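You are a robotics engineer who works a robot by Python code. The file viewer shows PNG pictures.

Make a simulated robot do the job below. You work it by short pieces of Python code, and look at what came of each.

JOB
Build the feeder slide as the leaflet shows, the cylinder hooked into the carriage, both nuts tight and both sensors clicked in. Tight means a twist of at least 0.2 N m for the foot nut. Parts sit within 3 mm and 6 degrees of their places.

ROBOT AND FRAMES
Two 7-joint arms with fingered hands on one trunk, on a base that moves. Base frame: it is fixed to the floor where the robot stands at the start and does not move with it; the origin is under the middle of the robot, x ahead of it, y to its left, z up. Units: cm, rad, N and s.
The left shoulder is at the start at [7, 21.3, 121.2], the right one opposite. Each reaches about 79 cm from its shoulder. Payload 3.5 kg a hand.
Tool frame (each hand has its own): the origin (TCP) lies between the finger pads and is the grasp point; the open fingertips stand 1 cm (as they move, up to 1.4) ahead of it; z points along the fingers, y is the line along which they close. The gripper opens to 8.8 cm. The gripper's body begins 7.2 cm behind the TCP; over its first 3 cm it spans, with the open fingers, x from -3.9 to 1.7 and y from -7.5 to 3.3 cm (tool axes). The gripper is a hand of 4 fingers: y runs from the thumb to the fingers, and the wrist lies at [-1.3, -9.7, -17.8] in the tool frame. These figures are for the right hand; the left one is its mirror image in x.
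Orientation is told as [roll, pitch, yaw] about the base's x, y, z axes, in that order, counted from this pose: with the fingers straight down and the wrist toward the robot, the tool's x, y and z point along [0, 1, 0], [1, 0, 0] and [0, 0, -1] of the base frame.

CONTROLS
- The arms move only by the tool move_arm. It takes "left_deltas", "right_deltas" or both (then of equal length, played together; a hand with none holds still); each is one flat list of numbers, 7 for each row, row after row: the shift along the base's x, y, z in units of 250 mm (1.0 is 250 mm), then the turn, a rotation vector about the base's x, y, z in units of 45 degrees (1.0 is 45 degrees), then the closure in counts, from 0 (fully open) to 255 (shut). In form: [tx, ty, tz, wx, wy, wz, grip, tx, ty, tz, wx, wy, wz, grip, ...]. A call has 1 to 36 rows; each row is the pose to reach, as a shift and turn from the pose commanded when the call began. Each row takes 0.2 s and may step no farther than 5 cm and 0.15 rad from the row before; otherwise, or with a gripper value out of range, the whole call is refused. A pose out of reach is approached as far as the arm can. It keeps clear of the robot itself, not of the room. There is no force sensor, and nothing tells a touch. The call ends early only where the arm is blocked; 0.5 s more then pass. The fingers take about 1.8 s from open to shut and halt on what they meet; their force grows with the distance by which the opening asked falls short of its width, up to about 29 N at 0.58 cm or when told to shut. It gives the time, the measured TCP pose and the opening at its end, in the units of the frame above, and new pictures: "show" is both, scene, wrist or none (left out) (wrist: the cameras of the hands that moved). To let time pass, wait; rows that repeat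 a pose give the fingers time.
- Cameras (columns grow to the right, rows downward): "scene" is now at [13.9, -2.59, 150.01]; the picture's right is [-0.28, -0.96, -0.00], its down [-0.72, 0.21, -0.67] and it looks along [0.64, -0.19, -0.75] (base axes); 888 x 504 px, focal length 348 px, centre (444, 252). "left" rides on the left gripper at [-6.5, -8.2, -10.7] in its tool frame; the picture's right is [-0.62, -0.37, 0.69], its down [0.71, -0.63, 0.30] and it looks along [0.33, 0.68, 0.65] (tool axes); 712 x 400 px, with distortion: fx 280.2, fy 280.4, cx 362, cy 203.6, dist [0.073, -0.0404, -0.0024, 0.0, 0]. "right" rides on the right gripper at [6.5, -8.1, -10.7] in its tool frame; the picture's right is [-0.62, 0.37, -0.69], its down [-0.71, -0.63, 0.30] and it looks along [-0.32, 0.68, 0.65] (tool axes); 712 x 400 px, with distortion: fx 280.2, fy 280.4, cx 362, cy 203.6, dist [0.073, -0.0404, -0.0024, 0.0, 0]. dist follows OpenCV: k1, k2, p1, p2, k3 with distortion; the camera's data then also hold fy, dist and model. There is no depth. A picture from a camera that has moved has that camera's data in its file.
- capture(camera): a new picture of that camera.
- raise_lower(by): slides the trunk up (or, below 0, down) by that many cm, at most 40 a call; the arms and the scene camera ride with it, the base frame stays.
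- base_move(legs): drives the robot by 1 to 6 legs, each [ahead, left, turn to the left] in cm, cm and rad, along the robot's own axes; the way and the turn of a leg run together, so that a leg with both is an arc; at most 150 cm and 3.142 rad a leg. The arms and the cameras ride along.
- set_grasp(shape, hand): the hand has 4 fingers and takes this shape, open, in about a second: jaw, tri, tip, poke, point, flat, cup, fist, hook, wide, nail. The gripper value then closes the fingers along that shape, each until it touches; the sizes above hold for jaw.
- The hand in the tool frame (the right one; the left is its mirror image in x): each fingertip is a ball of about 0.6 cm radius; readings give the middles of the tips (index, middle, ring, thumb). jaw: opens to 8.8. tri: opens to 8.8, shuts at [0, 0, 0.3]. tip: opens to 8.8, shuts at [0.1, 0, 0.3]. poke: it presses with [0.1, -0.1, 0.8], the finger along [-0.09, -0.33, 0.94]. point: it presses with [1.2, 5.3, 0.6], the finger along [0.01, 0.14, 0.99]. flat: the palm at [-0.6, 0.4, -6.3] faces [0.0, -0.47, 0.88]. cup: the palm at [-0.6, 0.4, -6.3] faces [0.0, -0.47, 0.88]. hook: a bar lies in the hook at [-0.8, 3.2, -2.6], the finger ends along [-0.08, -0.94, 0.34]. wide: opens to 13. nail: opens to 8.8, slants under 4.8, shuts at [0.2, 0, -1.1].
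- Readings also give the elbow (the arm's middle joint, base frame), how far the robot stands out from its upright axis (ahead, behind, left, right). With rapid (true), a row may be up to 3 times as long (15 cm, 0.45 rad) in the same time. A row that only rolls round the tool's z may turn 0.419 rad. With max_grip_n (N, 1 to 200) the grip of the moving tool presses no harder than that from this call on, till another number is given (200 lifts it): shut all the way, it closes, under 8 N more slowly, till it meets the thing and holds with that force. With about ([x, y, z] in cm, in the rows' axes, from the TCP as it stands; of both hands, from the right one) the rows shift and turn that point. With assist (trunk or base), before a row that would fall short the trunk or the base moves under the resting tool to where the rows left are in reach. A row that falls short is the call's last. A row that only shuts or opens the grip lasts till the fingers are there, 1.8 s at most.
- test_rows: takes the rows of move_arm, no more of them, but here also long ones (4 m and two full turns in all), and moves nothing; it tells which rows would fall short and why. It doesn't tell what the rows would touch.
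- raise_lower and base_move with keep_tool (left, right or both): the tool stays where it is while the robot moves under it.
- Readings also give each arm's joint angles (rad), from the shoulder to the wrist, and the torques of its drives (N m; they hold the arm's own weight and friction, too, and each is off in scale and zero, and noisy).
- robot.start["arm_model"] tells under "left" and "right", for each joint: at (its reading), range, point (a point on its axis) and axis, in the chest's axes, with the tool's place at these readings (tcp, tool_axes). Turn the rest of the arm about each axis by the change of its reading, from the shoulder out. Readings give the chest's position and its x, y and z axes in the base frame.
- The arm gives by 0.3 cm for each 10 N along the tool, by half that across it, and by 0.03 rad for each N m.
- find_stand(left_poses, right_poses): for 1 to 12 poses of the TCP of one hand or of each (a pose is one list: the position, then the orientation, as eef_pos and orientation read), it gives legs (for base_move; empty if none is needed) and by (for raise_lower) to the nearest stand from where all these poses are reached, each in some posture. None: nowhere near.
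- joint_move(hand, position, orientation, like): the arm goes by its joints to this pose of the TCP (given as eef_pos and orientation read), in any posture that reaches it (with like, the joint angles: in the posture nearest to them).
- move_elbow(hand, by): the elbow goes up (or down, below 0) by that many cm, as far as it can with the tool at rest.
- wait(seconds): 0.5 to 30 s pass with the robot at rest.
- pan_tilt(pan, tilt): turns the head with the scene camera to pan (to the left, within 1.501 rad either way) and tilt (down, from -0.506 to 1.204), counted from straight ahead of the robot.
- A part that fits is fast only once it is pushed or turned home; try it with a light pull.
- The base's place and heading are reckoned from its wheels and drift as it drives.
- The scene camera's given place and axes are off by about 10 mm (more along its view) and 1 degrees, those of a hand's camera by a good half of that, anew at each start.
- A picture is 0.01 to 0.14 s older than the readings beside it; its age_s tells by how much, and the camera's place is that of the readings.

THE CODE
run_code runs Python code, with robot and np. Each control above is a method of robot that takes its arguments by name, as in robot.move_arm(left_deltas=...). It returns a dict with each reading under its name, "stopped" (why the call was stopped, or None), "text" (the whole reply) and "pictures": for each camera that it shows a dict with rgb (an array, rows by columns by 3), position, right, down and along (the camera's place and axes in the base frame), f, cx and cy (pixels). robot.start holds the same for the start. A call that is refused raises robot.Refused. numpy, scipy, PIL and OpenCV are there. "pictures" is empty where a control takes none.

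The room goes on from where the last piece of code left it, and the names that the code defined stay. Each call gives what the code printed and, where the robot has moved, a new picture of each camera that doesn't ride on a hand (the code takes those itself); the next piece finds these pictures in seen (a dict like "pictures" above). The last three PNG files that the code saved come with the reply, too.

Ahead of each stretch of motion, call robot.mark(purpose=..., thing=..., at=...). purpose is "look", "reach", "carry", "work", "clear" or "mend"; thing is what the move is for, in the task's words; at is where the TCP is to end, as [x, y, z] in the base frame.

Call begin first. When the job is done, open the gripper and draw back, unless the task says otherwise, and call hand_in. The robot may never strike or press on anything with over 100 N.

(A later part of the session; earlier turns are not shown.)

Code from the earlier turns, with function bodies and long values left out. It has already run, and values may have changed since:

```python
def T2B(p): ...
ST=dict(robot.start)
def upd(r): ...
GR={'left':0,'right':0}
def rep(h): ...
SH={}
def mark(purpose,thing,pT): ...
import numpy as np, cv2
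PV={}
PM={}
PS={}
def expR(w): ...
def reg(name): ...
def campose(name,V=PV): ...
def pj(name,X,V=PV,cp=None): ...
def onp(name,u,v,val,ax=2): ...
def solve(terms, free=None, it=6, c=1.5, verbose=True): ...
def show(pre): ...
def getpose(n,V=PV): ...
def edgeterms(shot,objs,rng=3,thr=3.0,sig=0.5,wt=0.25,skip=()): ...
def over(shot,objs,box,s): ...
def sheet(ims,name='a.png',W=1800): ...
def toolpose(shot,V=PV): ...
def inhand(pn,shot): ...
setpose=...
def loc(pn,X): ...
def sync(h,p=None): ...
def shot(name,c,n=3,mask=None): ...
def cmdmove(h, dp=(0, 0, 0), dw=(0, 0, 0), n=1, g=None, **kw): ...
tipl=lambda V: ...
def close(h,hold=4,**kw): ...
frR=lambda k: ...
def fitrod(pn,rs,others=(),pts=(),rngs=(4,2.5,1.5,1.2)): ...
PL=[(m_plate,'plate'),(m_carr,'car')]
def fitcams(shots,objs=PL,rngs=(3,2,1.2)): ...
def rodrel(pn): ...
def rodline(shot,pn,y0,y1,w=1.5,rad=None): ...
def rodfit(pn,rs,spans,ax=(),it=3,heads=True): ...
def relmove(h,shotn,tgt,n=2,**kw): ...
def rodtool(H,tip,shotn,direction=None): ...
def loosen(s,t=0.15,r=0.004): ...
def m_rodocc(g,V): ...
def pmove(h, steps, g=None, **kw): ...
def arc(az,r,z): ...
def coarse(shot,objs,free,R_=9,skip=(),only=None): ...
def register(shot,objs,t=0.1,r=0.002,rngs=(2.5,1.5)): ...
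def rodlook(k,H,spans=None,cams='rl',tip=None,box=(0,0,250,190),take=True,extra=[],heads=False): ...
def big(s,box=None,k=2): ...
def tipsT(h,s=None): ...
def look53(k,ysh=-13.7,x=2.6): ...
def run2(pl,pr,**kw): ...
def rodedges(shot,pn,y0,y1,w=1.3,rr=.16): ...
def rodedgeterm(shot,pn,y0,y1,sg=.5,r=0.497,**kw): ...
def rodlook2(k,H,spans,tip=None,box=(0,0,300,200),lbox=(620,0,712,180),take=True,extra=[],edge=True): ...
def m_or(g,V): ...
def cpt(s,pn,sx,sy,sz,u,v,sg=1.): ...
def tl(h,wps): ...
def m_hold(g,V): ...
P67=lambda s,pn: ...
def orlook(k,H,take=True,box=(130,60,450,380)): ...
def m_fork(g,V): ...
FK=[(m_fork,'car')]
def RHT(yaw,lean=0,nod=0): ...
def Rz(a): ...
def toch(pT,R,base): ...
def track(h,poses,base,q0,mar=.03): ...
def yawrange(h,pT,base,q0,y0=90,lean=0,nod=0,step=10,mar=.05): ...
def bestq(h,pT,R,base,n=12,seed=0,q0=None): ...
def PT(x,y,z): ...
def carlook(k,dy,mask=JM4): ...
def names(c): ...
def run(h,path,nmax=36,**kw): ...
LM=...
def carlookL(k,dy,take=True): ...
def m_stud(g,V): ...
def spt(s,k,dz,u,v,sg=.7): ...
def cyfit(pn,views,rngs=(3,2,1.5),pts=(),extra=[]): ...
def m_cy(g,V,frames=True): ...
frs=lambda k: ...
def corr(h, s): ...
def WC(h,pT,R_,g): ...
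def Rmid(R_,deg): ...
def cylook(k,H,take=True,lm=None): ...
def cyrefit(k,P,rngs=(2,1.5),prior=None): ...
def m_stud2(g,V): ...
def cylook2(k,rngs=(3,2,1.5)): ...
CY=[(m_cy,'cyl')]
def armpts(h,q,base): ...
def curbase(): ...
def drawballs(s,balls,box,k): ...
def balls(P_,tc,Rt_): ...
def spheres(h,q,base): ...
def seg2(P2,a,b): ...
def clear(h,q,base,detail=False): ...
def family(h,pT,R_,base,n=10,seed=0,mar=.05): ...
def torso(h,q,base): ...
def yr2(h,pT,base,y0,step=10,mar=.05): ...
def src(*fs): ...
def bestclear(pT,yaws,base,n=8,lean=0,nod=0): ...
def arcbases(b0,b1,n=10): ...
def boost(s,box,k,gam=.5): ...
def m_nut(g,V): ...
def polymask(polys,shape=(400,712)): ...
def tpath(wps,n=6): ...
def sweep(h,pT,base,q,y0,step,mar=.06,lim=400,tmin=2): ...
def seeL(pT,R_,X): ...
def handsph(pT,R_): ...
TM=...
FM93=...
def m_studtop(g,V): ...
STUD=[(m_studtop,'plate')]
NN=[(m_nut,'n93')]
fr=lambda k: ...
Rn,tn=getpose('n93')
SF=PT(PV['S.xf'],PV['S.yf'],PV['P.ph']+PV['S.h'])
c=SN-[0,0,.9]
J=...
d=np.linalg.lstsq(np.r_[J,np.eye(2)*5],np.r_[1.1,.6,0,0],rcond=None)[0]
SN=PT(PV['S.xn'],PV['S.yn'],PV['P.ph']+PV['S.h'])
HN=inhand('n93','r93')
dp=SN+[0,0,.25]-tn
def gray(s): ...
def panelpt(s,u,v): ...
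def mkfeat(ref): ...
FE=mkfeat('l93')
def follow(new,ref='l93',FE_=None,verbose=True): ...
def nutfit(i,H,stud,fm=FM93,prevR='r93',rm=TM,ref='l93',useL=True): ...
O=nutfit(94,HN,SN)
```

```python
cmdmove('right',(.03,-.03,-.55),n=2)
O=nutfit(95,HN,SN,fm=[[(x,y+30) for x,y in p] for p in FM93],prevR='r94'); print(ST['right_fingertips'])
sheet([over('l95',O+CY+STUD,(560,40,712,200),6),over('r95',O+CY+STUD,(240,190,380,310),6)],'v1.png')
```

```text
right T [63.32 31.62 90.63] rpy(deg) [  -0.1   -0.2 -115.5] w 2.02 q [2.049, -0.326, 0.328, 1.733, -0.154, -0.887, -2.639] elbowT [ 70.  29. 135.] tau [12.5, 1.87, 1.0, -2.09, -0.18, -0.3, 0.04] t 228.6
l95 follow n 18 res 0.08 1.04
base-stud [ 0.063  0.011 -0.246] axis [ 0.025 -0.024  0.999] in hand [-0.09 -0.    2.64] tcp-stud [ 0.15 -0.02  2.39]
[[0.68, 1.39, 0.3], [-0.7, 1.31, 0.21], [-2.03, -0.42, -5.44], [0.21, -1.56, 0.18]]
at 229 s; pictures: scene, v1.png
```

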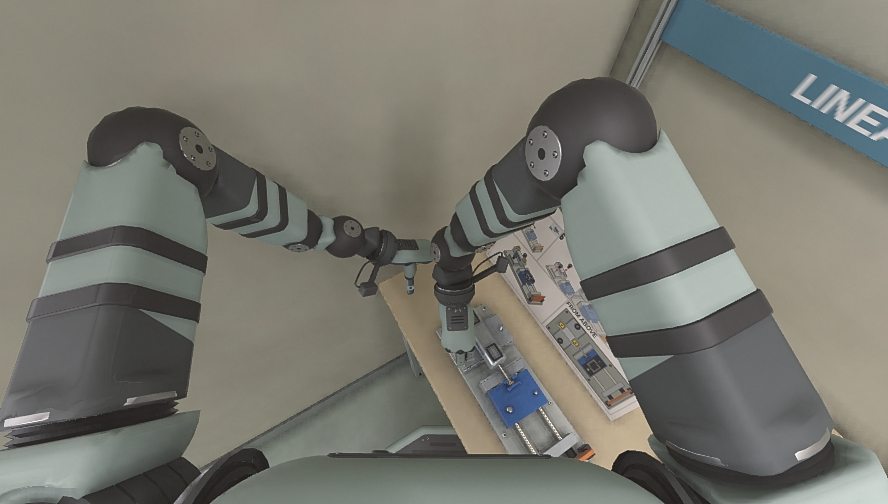

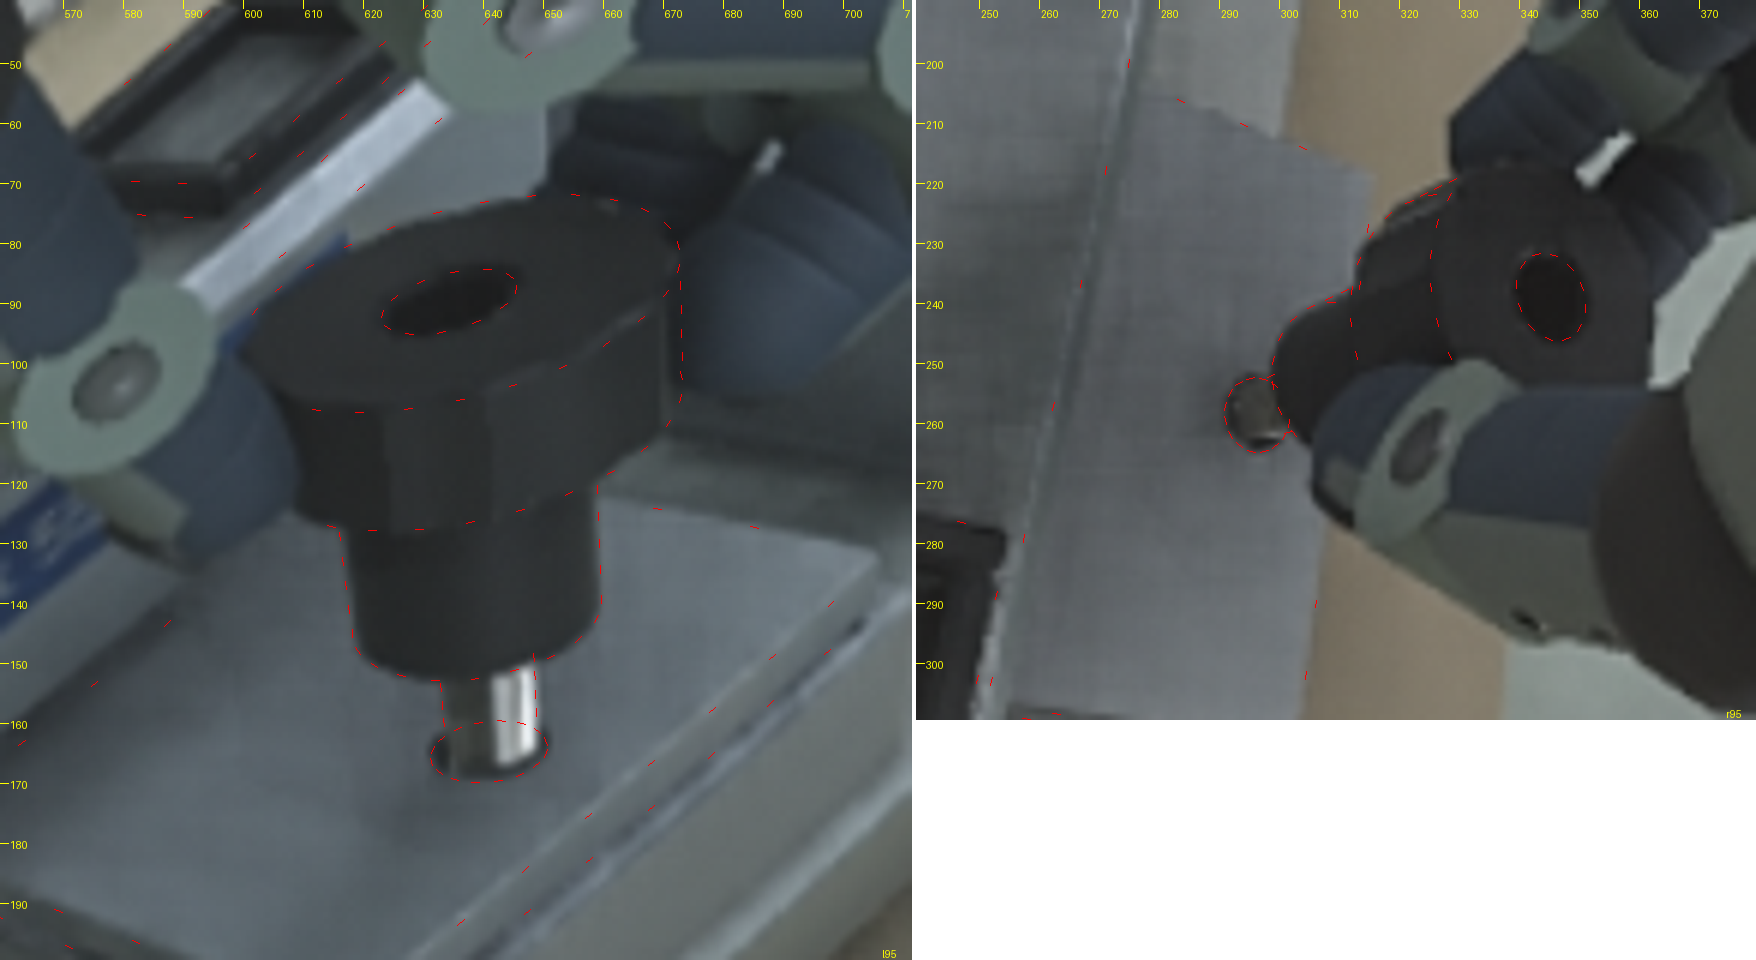

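```python
cmdmove('right',(-.08,.02,-.55),n=2)
O=nutfit(96,HN,SN,fm=[[(x,y+39) for x,y in p] for p in FM93],prevR='r95'); print(ST['right_fingertips'])
sheet([over('l96',O+CY+STUD,(560,40,712,200),6),over('r96',O+CY+STUD,(240,190,380,310),6)],'v1.png')
```

```text
right T [63.13 31.62 89.95] rpy(deg) [  -0.1   -0.2 -115.6] w 1.84 q [2.032, -0.332, 0.325, 1.723, -0.154, -0.88, -2.639] elbowT [ 71.  29. 135.] tau [12.04, 1.48, 0.91, -2.35, -0.16, -0.45, 0.1] t 229.4
l96 follow n 17 res 0.1 0.7
base-stud [-0.007 -0.061 -0.826] axis [-0.   -0.02  1.  ] in hand [-0.06 -0.01  2.67] tcp-stud [ 0.05 -0.08  1.84]
[[0.68, 1.39, 0.3], [-0.8, 1.39, 0.3], [-2.03, -0.42, -5.44], [0.06, -1.48, 0.22]]
at 229 s; pictures: scene, v1.png
```

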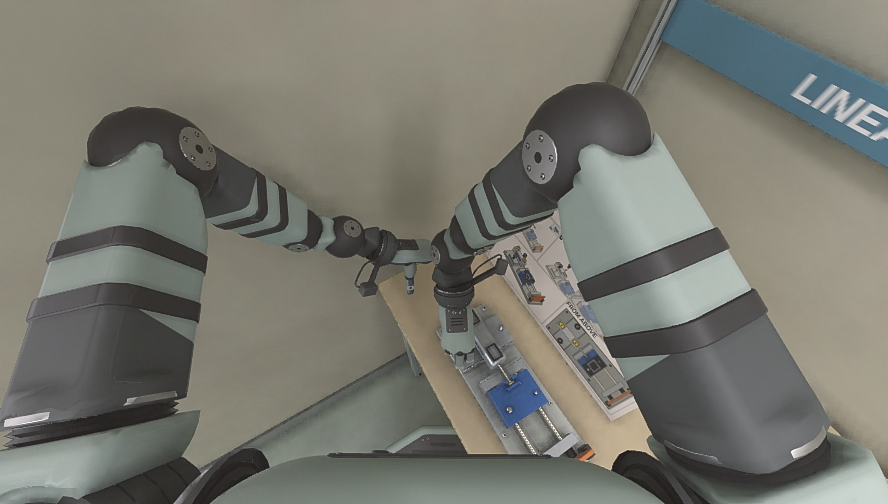

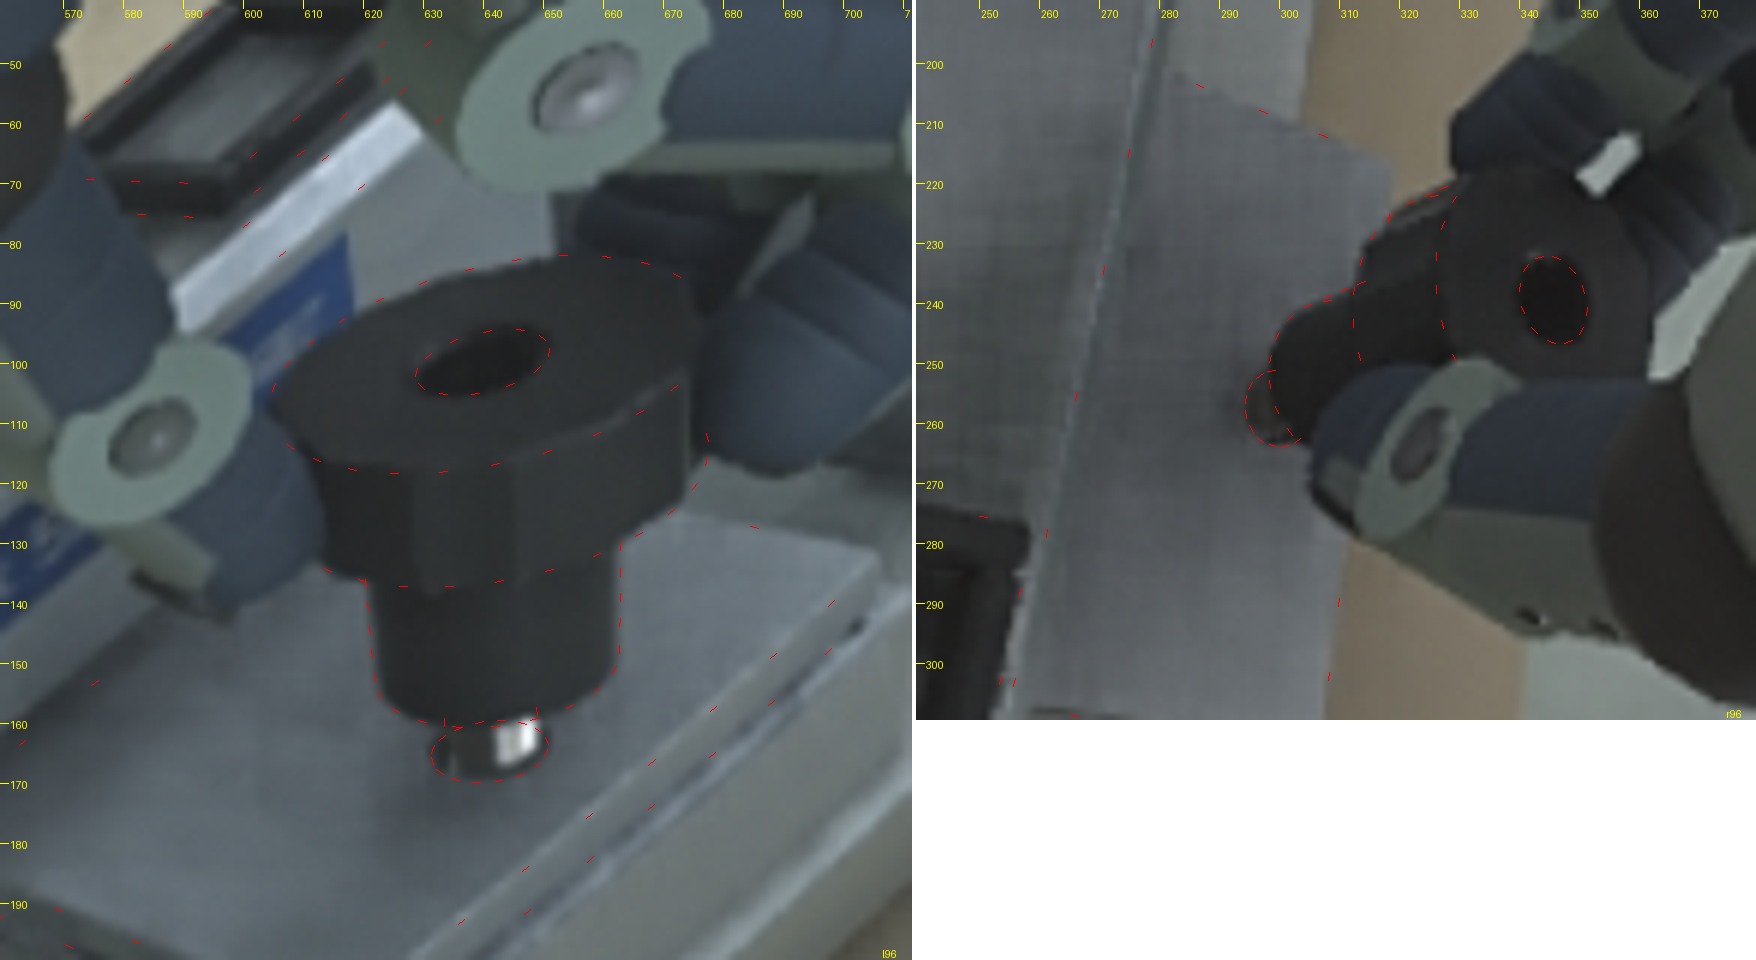

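```python
FT=getpose('cyl')[1][2]+PV['Z.ft']; print('foot top',FT)
cmdmove('right',(0,.06,-.7),n=2)
O=nutfit(97,HN,SN,fm=[[(x,y+50) for x,y in p] for p in FM93],prevR='r96'); print(ST['right_fingertips'],'gap',getpose('n97')[1][2]-FT)
sheet([over('l97',O+CY+STUD,(560,40,712,200),6),over('r97',O+CY+STUD,(240,190,380,310),6)],'v1.png')
```

```text
foot top 86.24443535509107
right T [63.34 31.78 89.47] rpy(deg) [  -0.1   -0.1 -115.5] w 1.86 q [2.016, -0.335, 0.316, 1.712, -0.152, -0.874, -2.644] elbowT [ 70.  29. 134.] tau [10.79, 1.16, 0.77, -2.28, -0.18, -0.06, 0.0] t 230.0
l97 follow n 17 res 0.13 0.91
base-stud [-0.008  0.031 -1.256] axis [-0.001  0.001  1.   ] in hand [-0.1   0.09  2.69] tcp-stud [0.13 0.07 1.43]
[[0.68, 1.39, 0.3], [-0.8, 1.39, 0.3], [-2.03, -0.42, -5.44], [0.03, -1.45, 0.23]] gap 0.5502777487804735
at 230 s; pictures: scene, v1.png
```

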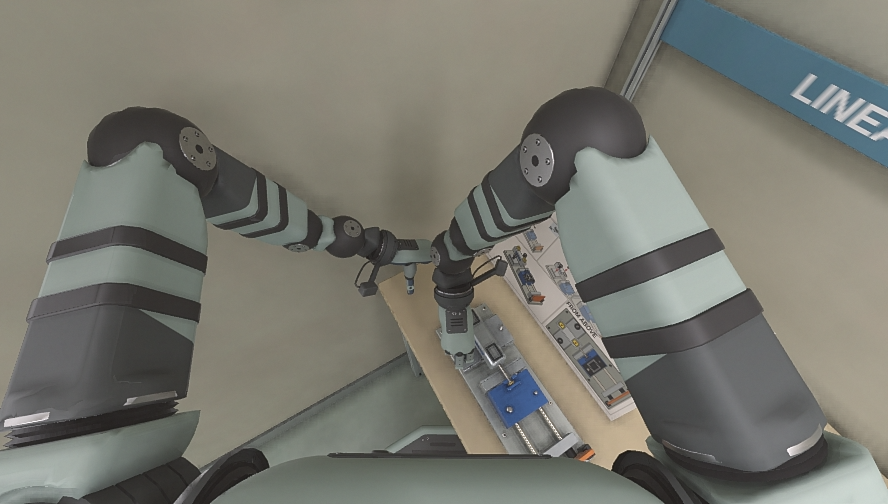

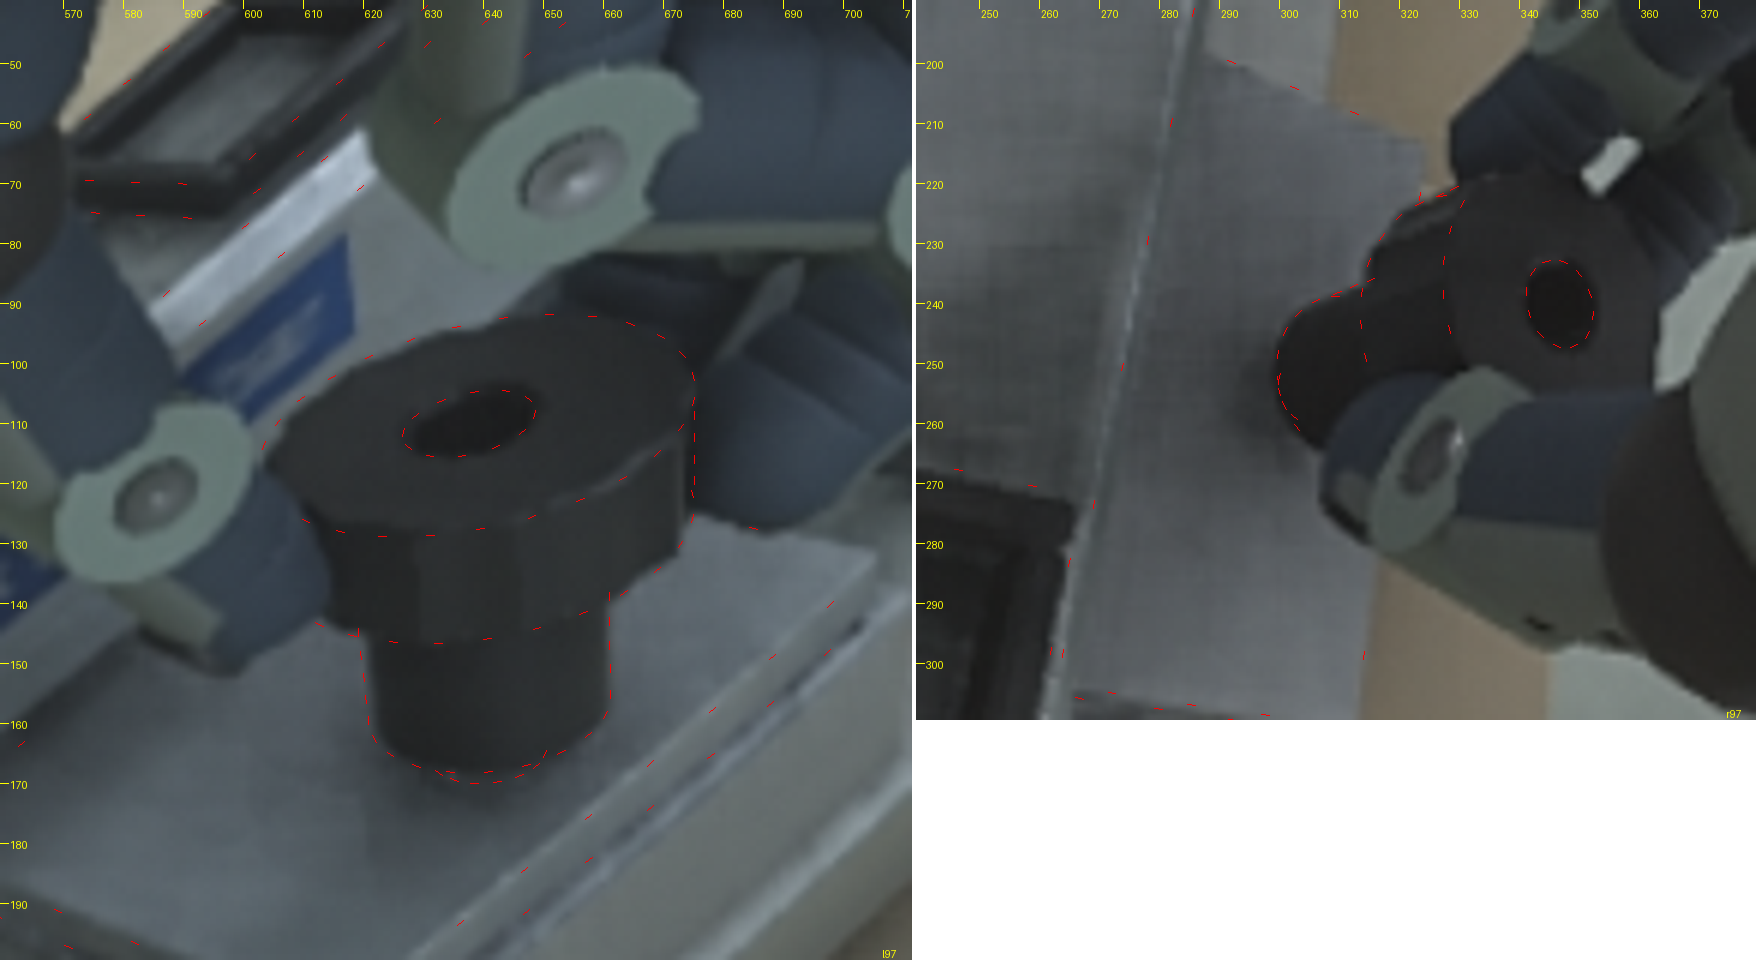

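```python
def turnrows(deg,e=(0,0),dz=0,step=.146,g=255,ease=True,pre=(0,0,0)):
    a=np.radians(deg); n=int(np.ceil(abs(a)/step+(1 if ease else 0))); w=np.ones(n)
    if ease and n>2: w[0]=.55; w[-1]=.45
    s=np.cumsum(w)/w.sum(); e=np.array([e[0],e[1],0.]); rows=[]
    for x in s:
        d=(np.eye(3)-Rz(a*x))@e+[0,0,dz*x]+np.array(pre)*min(1,x*4); rows+=list(T2B(d)/25)+[0,0,a*x/(np.pi/4),g]
    return [float(v) for v in rows]
for deg in (-150,-165,-175,-190):
    print(deg,robot.test_rows(right_deltas=turnrows(deg,(-.11,-.03),-.05))['text'].split('\n')[0])
def tool_ray_x(s,tshot,u,v,x):
    Rt,ot=toolpose(tshot); o_=campose(s)[0]; d=onp(s,u,v,85,2)-o_; o2=Rt.T@(o_-ot); d2=Rt.T@d; return (o2+d2*(x-o2[0])/d2[0]).round(2)
print('thumb DIP',tool_ray_x('r97','r97',325.5,265.5,.6),tool_ray_x('l97','r97',585.5,122,-.6))
print('thumb nail end',tool_ray_x('r97','r97',309,276,0),tool_ray_x('l97','r97',583,146,0))
print('index DIP',tool_ray_x('r97','r97',348.5,188,1.3),'PIP',tool_ray_x('r97','r97',381,165,1.4))
```

```text
-150 every row is in reach
-165 every row is in reach
-175 every row is in reach
-190 every row is in reach
thumb DIP [ 0.6  -2.24 -1.16] [-0.6  -2.05 -1.41]
thumb nail end [-0.   -1.95  1.01] [ 0.   -2.13  0.48]
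index DIP [ 1.3   2.8  -0.24] PIP [ 1.4   3.32 -2.53]
at 230 s; pictures: scene
```

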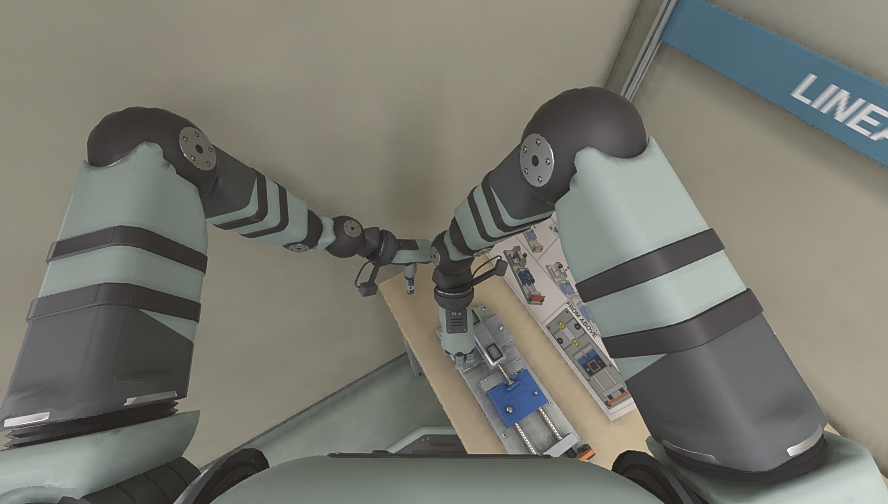

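```python
mark('work','first thumb nut',SN+[0,0,1.3])
def go(rows,h='right',**kw):
    r=upd(robot.move_arm(**{h+'_deltas':rows},**kw)); GR[h]=rows[-1]
    if r['stopped']: print('STOPPED',r['stopped'])
    sync(h); rep(h); return r
r=go(turnrows(-165,(-.11,-.03),-.05))
print(r['text'][:300]); print(ST['right_fingertips'],ST['chest position'])
shot('r98','right',3,mask=TM); shot('l98','left',3,mask=LM); reg('r98'); follow('l98')
big('r98',None,2.2).save('v1.png'); sheet([over('l98',O+CY+STUD,(530,20,712,200),6)],'v2.png')
```

```text
right T [62.95 31.58 89.34] rpy(deg) [ 0.2 -0.  79.7] w 1.98 q [1.829, -0.246, 0.754, 2.365, 1.148, 0.927, 0.7] elbowT [ 72.  30. 130.] tau [9.41, 1.12, 2.25, 0.65, 0.22, 0.25, 0.07] t 234.7
time: 234.7
left_eef_pos: [76.48, 21.34, 91.3]
left_orientation: [-0.285, -0.221, -0.443]
left_gripper_width: 8.8
left_shape: jaw
left_fingertips: [[-0.45, 4.88, 0.17], [0.91, 4.99, 0.35], [2.25, 4.93, 0.06], [0.06, -4.97, 0.08]]
left_joint angles: [1.869, 0.178, 0.185, 1.682, -0.686, -0.14, -1.093]
[[0.68, 1.39, 0.3], [-0.78, 1.54, 0.34], [-2.03, -0.42, -5.44], [-0.05, -1.48, 0.22]] [44.32, -9.4, 124.67]
l98 follow n 14 res 0.07 0.43
at 235 s; pictures: scene, v1.png, v2.png
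```

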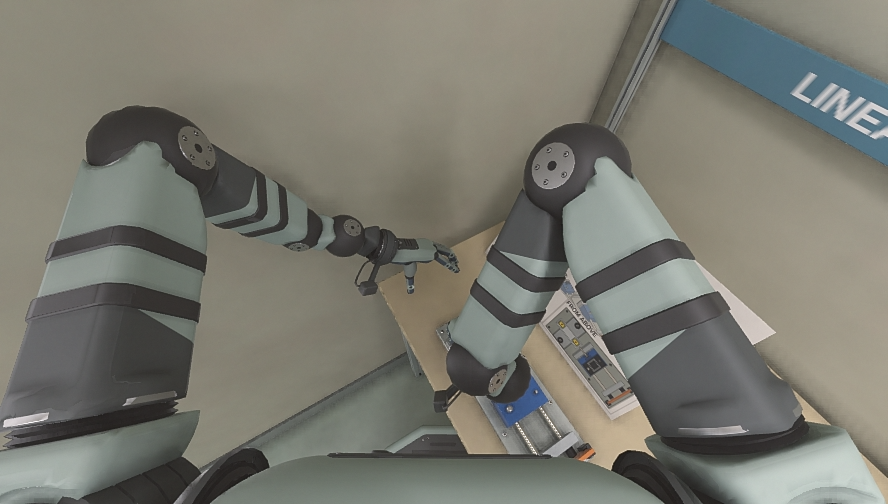

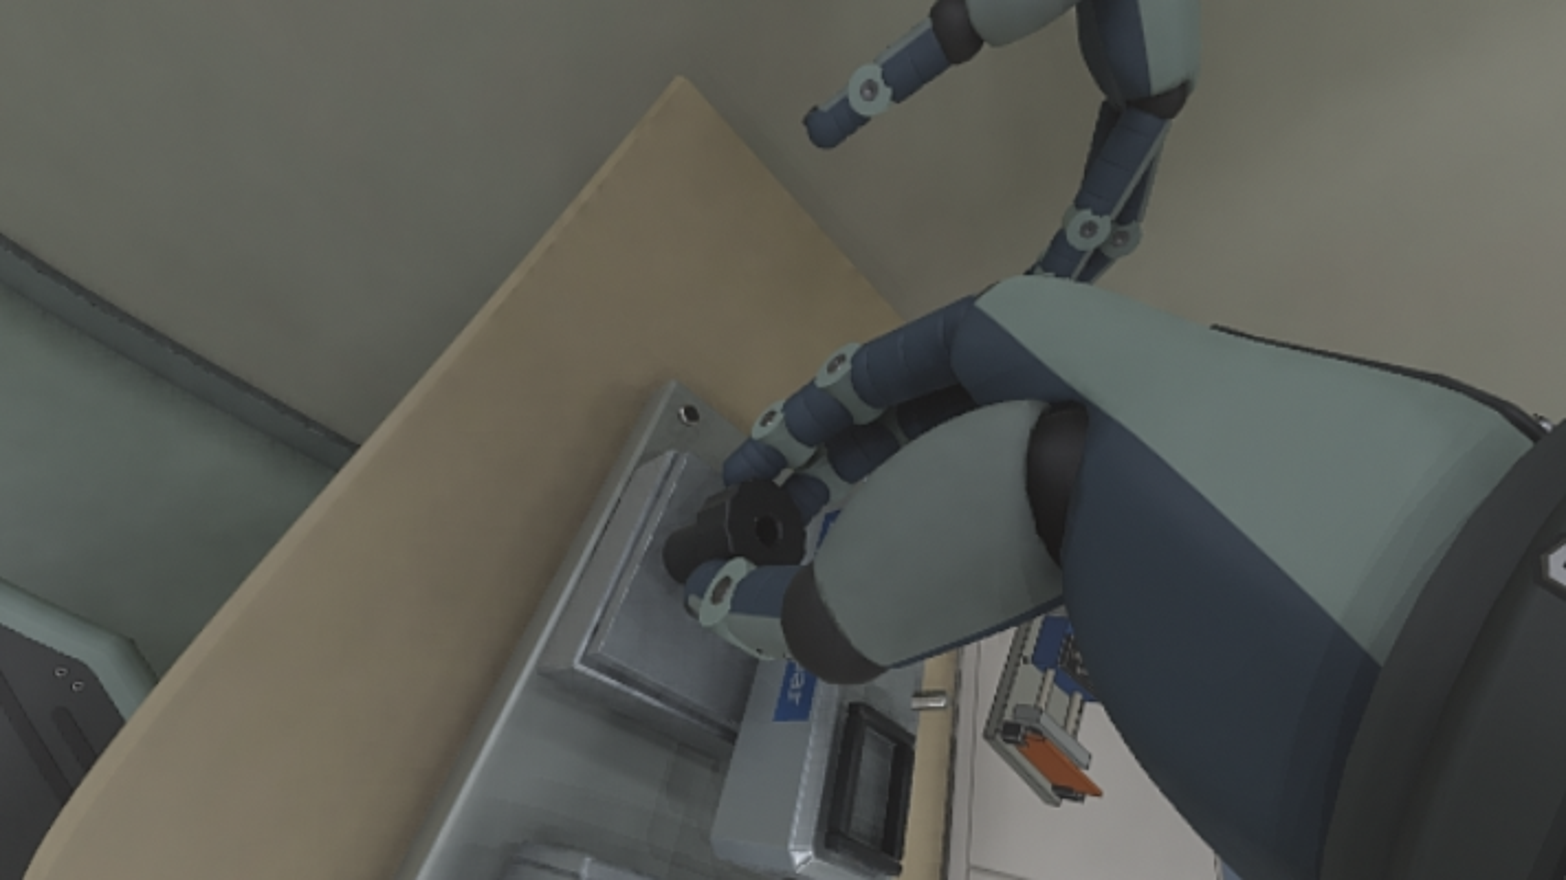

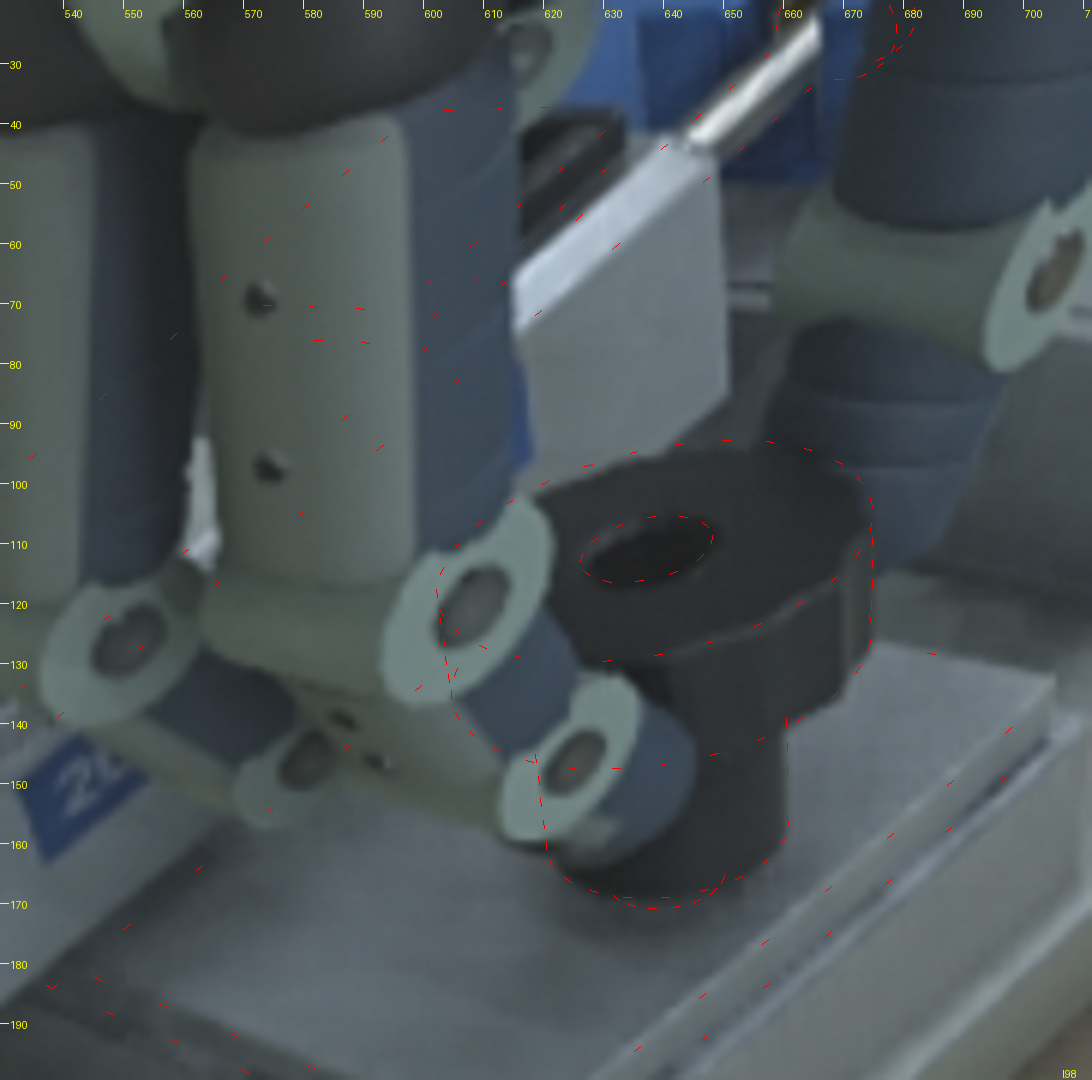

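```python
def holez(s,stud,z0,rad=(16,9),thr=.5):
    c=pj(s,[stud[0],stud[1],z0])[0]; a=SH[s]['rgb'].astype(np.float32).mean(2)
    for it in range(3):
        yy,xx=np.mgrid[0:400,0:712]; dx,dy=xx-c[0],yy-c[1]; u=dx*.94-dy*.34; v=dx*.34+dy*.94
        m=(u/rad[0])**2+(v/(rad[1]*.8))**2<1; ring=((u/(rad[0]*1.2))**2+(v/(rad[1]*1.05))**2<1)&~m
        bg=np.median(a[ring]); lo=np.percentile(a[m],10); w=np.clip((bg-a)/(bg-lo)*1.6-.3,0,1)*m; c=np.array([(w*xx).sum(),(w*yy).sum()])/w.sum()
    zs=np.linspace(z0-1,z0+1,401); uv=pj(s,np.c_[np.full(401,stud[0]),np.full(401,stud[1]),zs]); i=np.argmin(np.linalg.norm(uv-c,axis=1))
    return round(zs[i],3),(c-uv[i]).round(2),c.round(2)
for s in ('l96','l97','l98'): print(s,holez(s,SN,getpose('n'+s[1:] if s!='l98' else 'n97')[1][2]+PV['N.h']))
register('r98',PL+CY,.15,.003); Rt,ot=toolpose('r98'); print('tcp-stud',ot-SN)
def tri2(s1,a,s2,b):
    A=np.zeros((3,3)); y=np.zeros(3)
    for s,uv in ((s1,a),(s2,b)):
        o=campose(s)[0]; d=onp(s,*uv,80,2)-o; d/=np.linalg.norm(d); M=np.eye(3)-np.outer(d,d); A+=M; y+=M@o
    return np.linalg.solve(A,y)
for nm,a,b in (('DIP',(625,146.5),(349,190)),('PIP',(608,120.5),(380.5,166.5)),('tDIP',(705,64),(327,266.5))): print(nm,(Rt.T@(tri2('l98',a,'r98',b)-ot)).round(2))
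sheet([boost('r97',(285,190,385,290),8),boost('r98',(285,190,385,290),8),boost('l97',(595,85,695,185),8),boost('l98',(595,85,695,185),8)],'v1.png')
```

```text
l96 (np.float64(90.37), array([ 3.12, -0.23]), array([640.48, 100.02]))
l97 (np.float64(89.835), array([ 1.4 , -0.05]), array([639.22, 109.93]))
l98 (np.float64(89.76), array([ 1.3 , -0.08]), array([638.78, 112.12]))
r98 shift [-1.5  2.5] [-0.01  0.09  0.11] [ 0.001   0.0001 -0.0011]
tcp-stud [-0.2214346  -0.04691074  1.26778527]
DIP [ 1.43  2.13 -0.82]
PIP [ 1.55  2.78 -2.82]
tDIP [ 0.58 -2.34 -1.39]
at 235 s; pictures: v1.png
```

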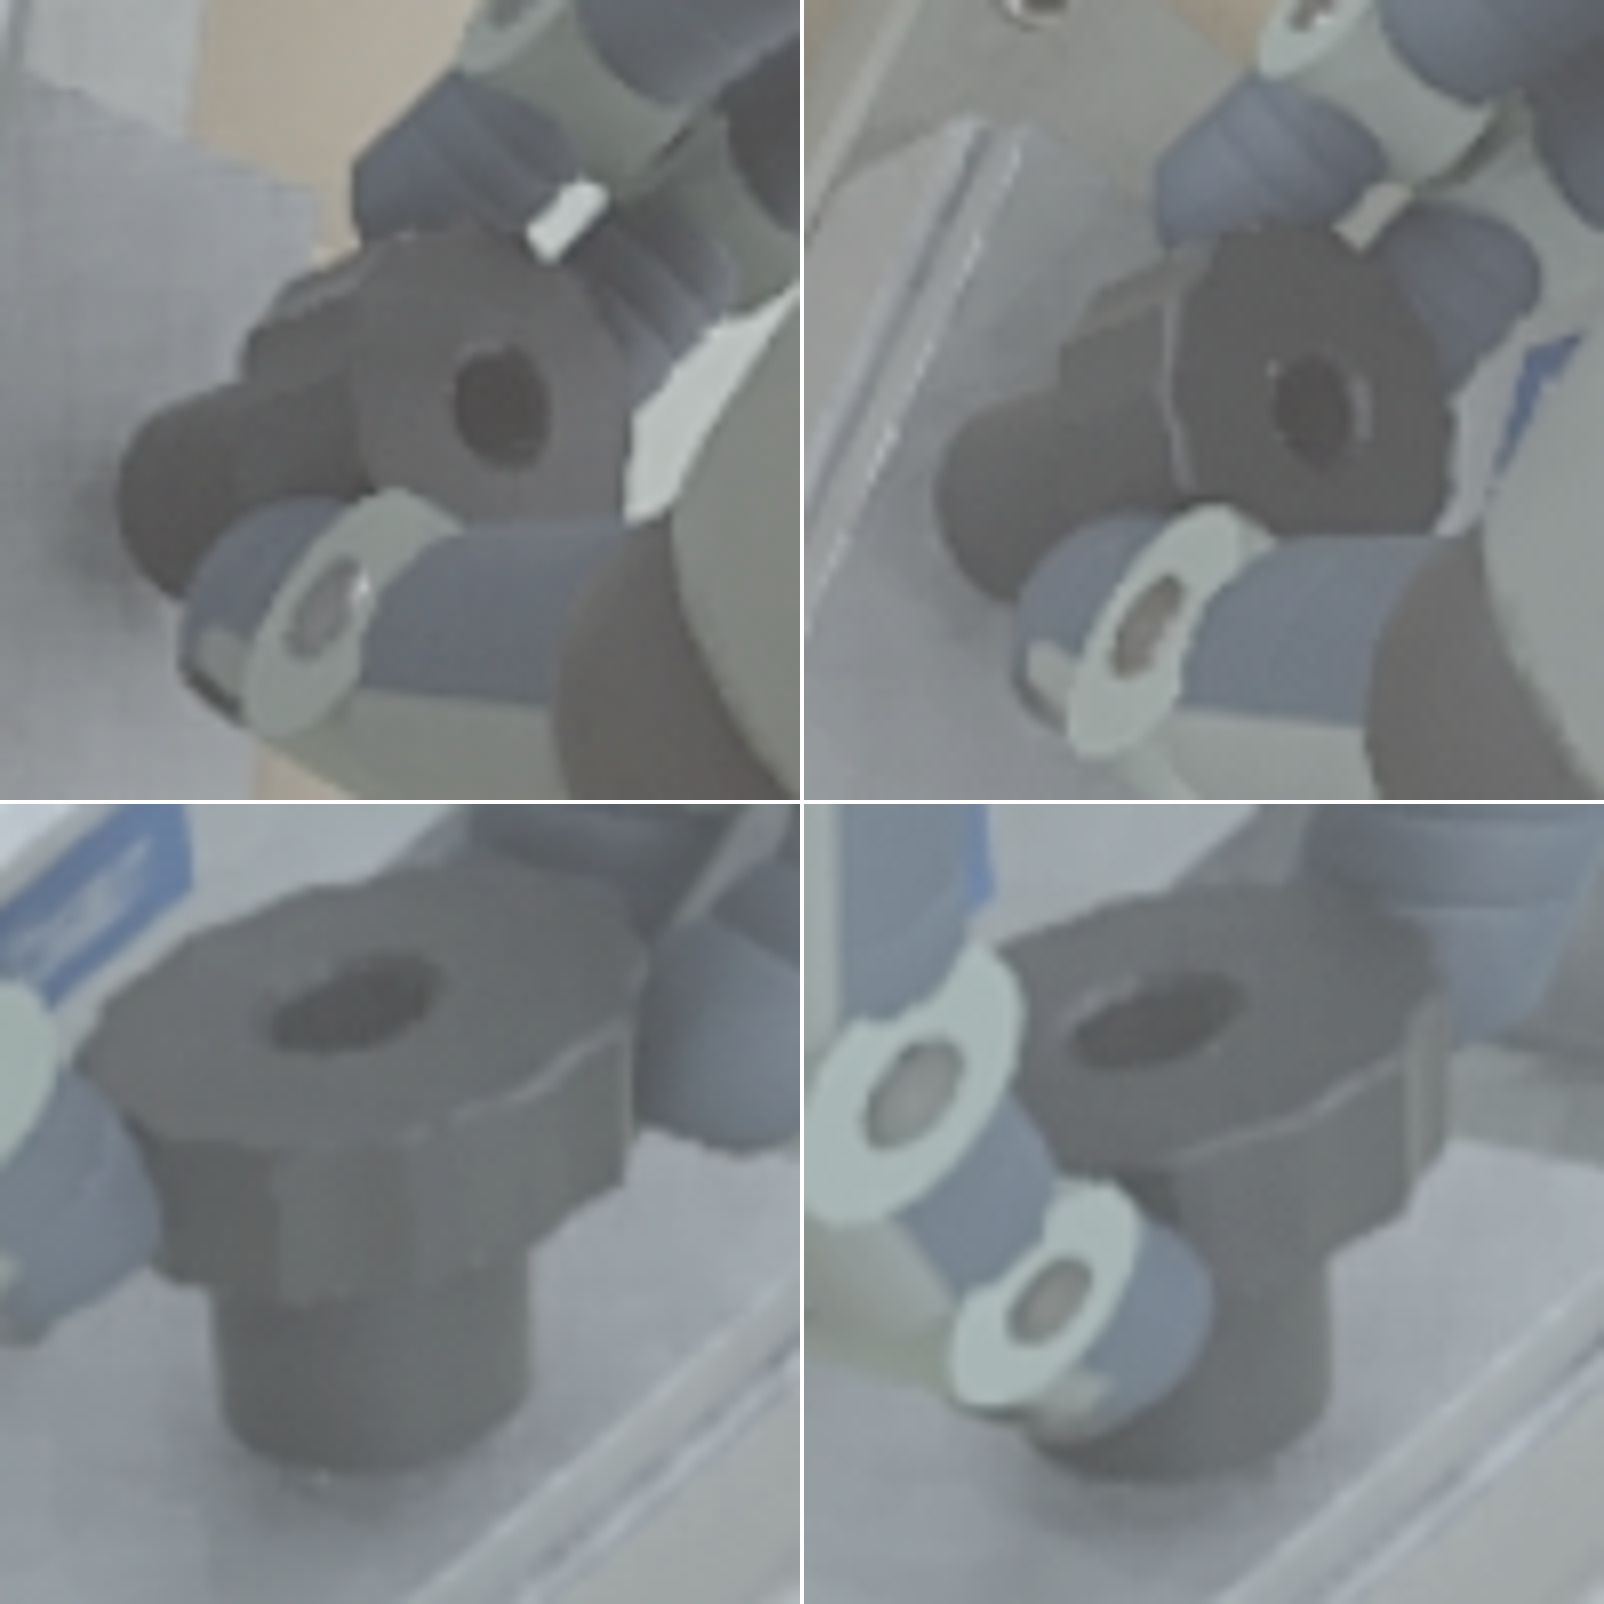

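```python
for deg in (-15,-25,-35,-45,165,170,175,180):
    print(deg,robot.test_rows(right_deltas=turnrows(deg,step=.2))['text'].split('\n')[0][:200])
```

```text
-15 every row is in reach
-25 every row is in reach
-35 right hand would fall short: row 4, 5 (row 4: the arm would meet the robot's body; short by 0.0 cm and 0.122 rad; another posture of the arm reaches the last pose; with assist the robot looks for a pl
-45 right hand would fall short: row 3, 4, 5 (row 3: the arm would meet the robot's body; short by 0.0 cm and 0.087 rad; the last pose is in reach with the trunk moved by -10.0 cm; with assist the robot l
165 every row is in reach
170 every row is in reach
175 every row is in reach
180 every row is in reach
at 235 s; pictures: scene
```

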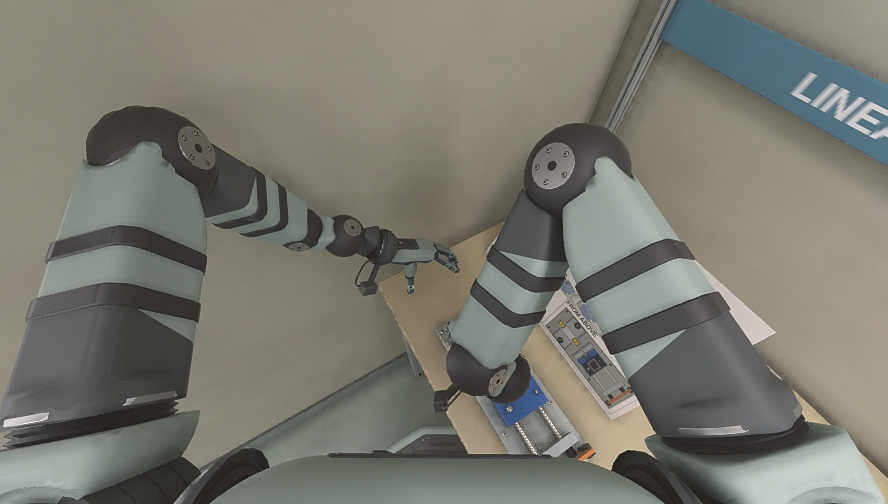

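```python
def row(d,a,g): return [float(v) for v in list(T2B(d)/25)+[0,0,a/(np.pi/4),g]]
def backrows(deg,d=(0,0,0),lift=.7,step=.33,go_=160,close_=True):
    a=np.radians(deg); d=np.array(d,float); up=d+[0,0,lift]; rows=row((0,0,0),0,go_)+row(up,.13,go_)
    mid=a-.13-.14-.04; n=int(np.ceil(mid/step))
    for i in range(1,n+1): rows+=row(up,.13+mid*i/n,go_)
    rows+=row(d+[0,0,lift*.3],a-.04,go_)+row(d,a,go_)
    if close_: rows+=row(d,a,255)
    return rows
rows=backrows(175,(.16,.02,.29))
try:
    r=go(rows); print(ST['right_fingertips'],ST['chest position'])
    shot('r99','right',3,mask=TM); shot('l99','left',3,mask=LM); reg('r99'); follow('l99'); print(holez('l99',SN,89.76))
    register('r99',PL+CY+FK,.15,.003); print('tcp-stud',toolpose('r99')[1]-SN)
    sheet([boost('r99',(285,190,385,290),8),boost('l99',(570,70,712,185),7)],'v1.png')
except robot.Refused as e: print('refused',e)
```

```text
right T [63.26 31.63 89.58] rpy(deg) [   0.    -0.  -105.2] w 1.5 q [2.005, -0.349, 0.412, 1.693, 0.082, -0.916, -2.878] elbowT [ 70.  29. 134.] tau [12.35, 1.6, 1.73, -3.14, -0.25, -0.35, 0.03] t 240.8
[[0.78, 1.28, 0.39], [-0.76, 1.41, 0.31], [-2.08, -0.45, -5.31], [0.04, -1.65, 0.3]] [44.47, -9.16, 124.94]
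l99 follow n 17 res 0.12 3.81
(np.float64(89.775), array([ 1.52, -0.09]), array([640.61, 111.01]))
r99 shift [-1.  -1.5] [-0.07  0.06  0.  ] [-0.0006  0.0006 -0.0028]
tcp-stud [ 0.023697   -0.02194119  1.40055906]
at 241 s; pictures: scene, v1.png
```

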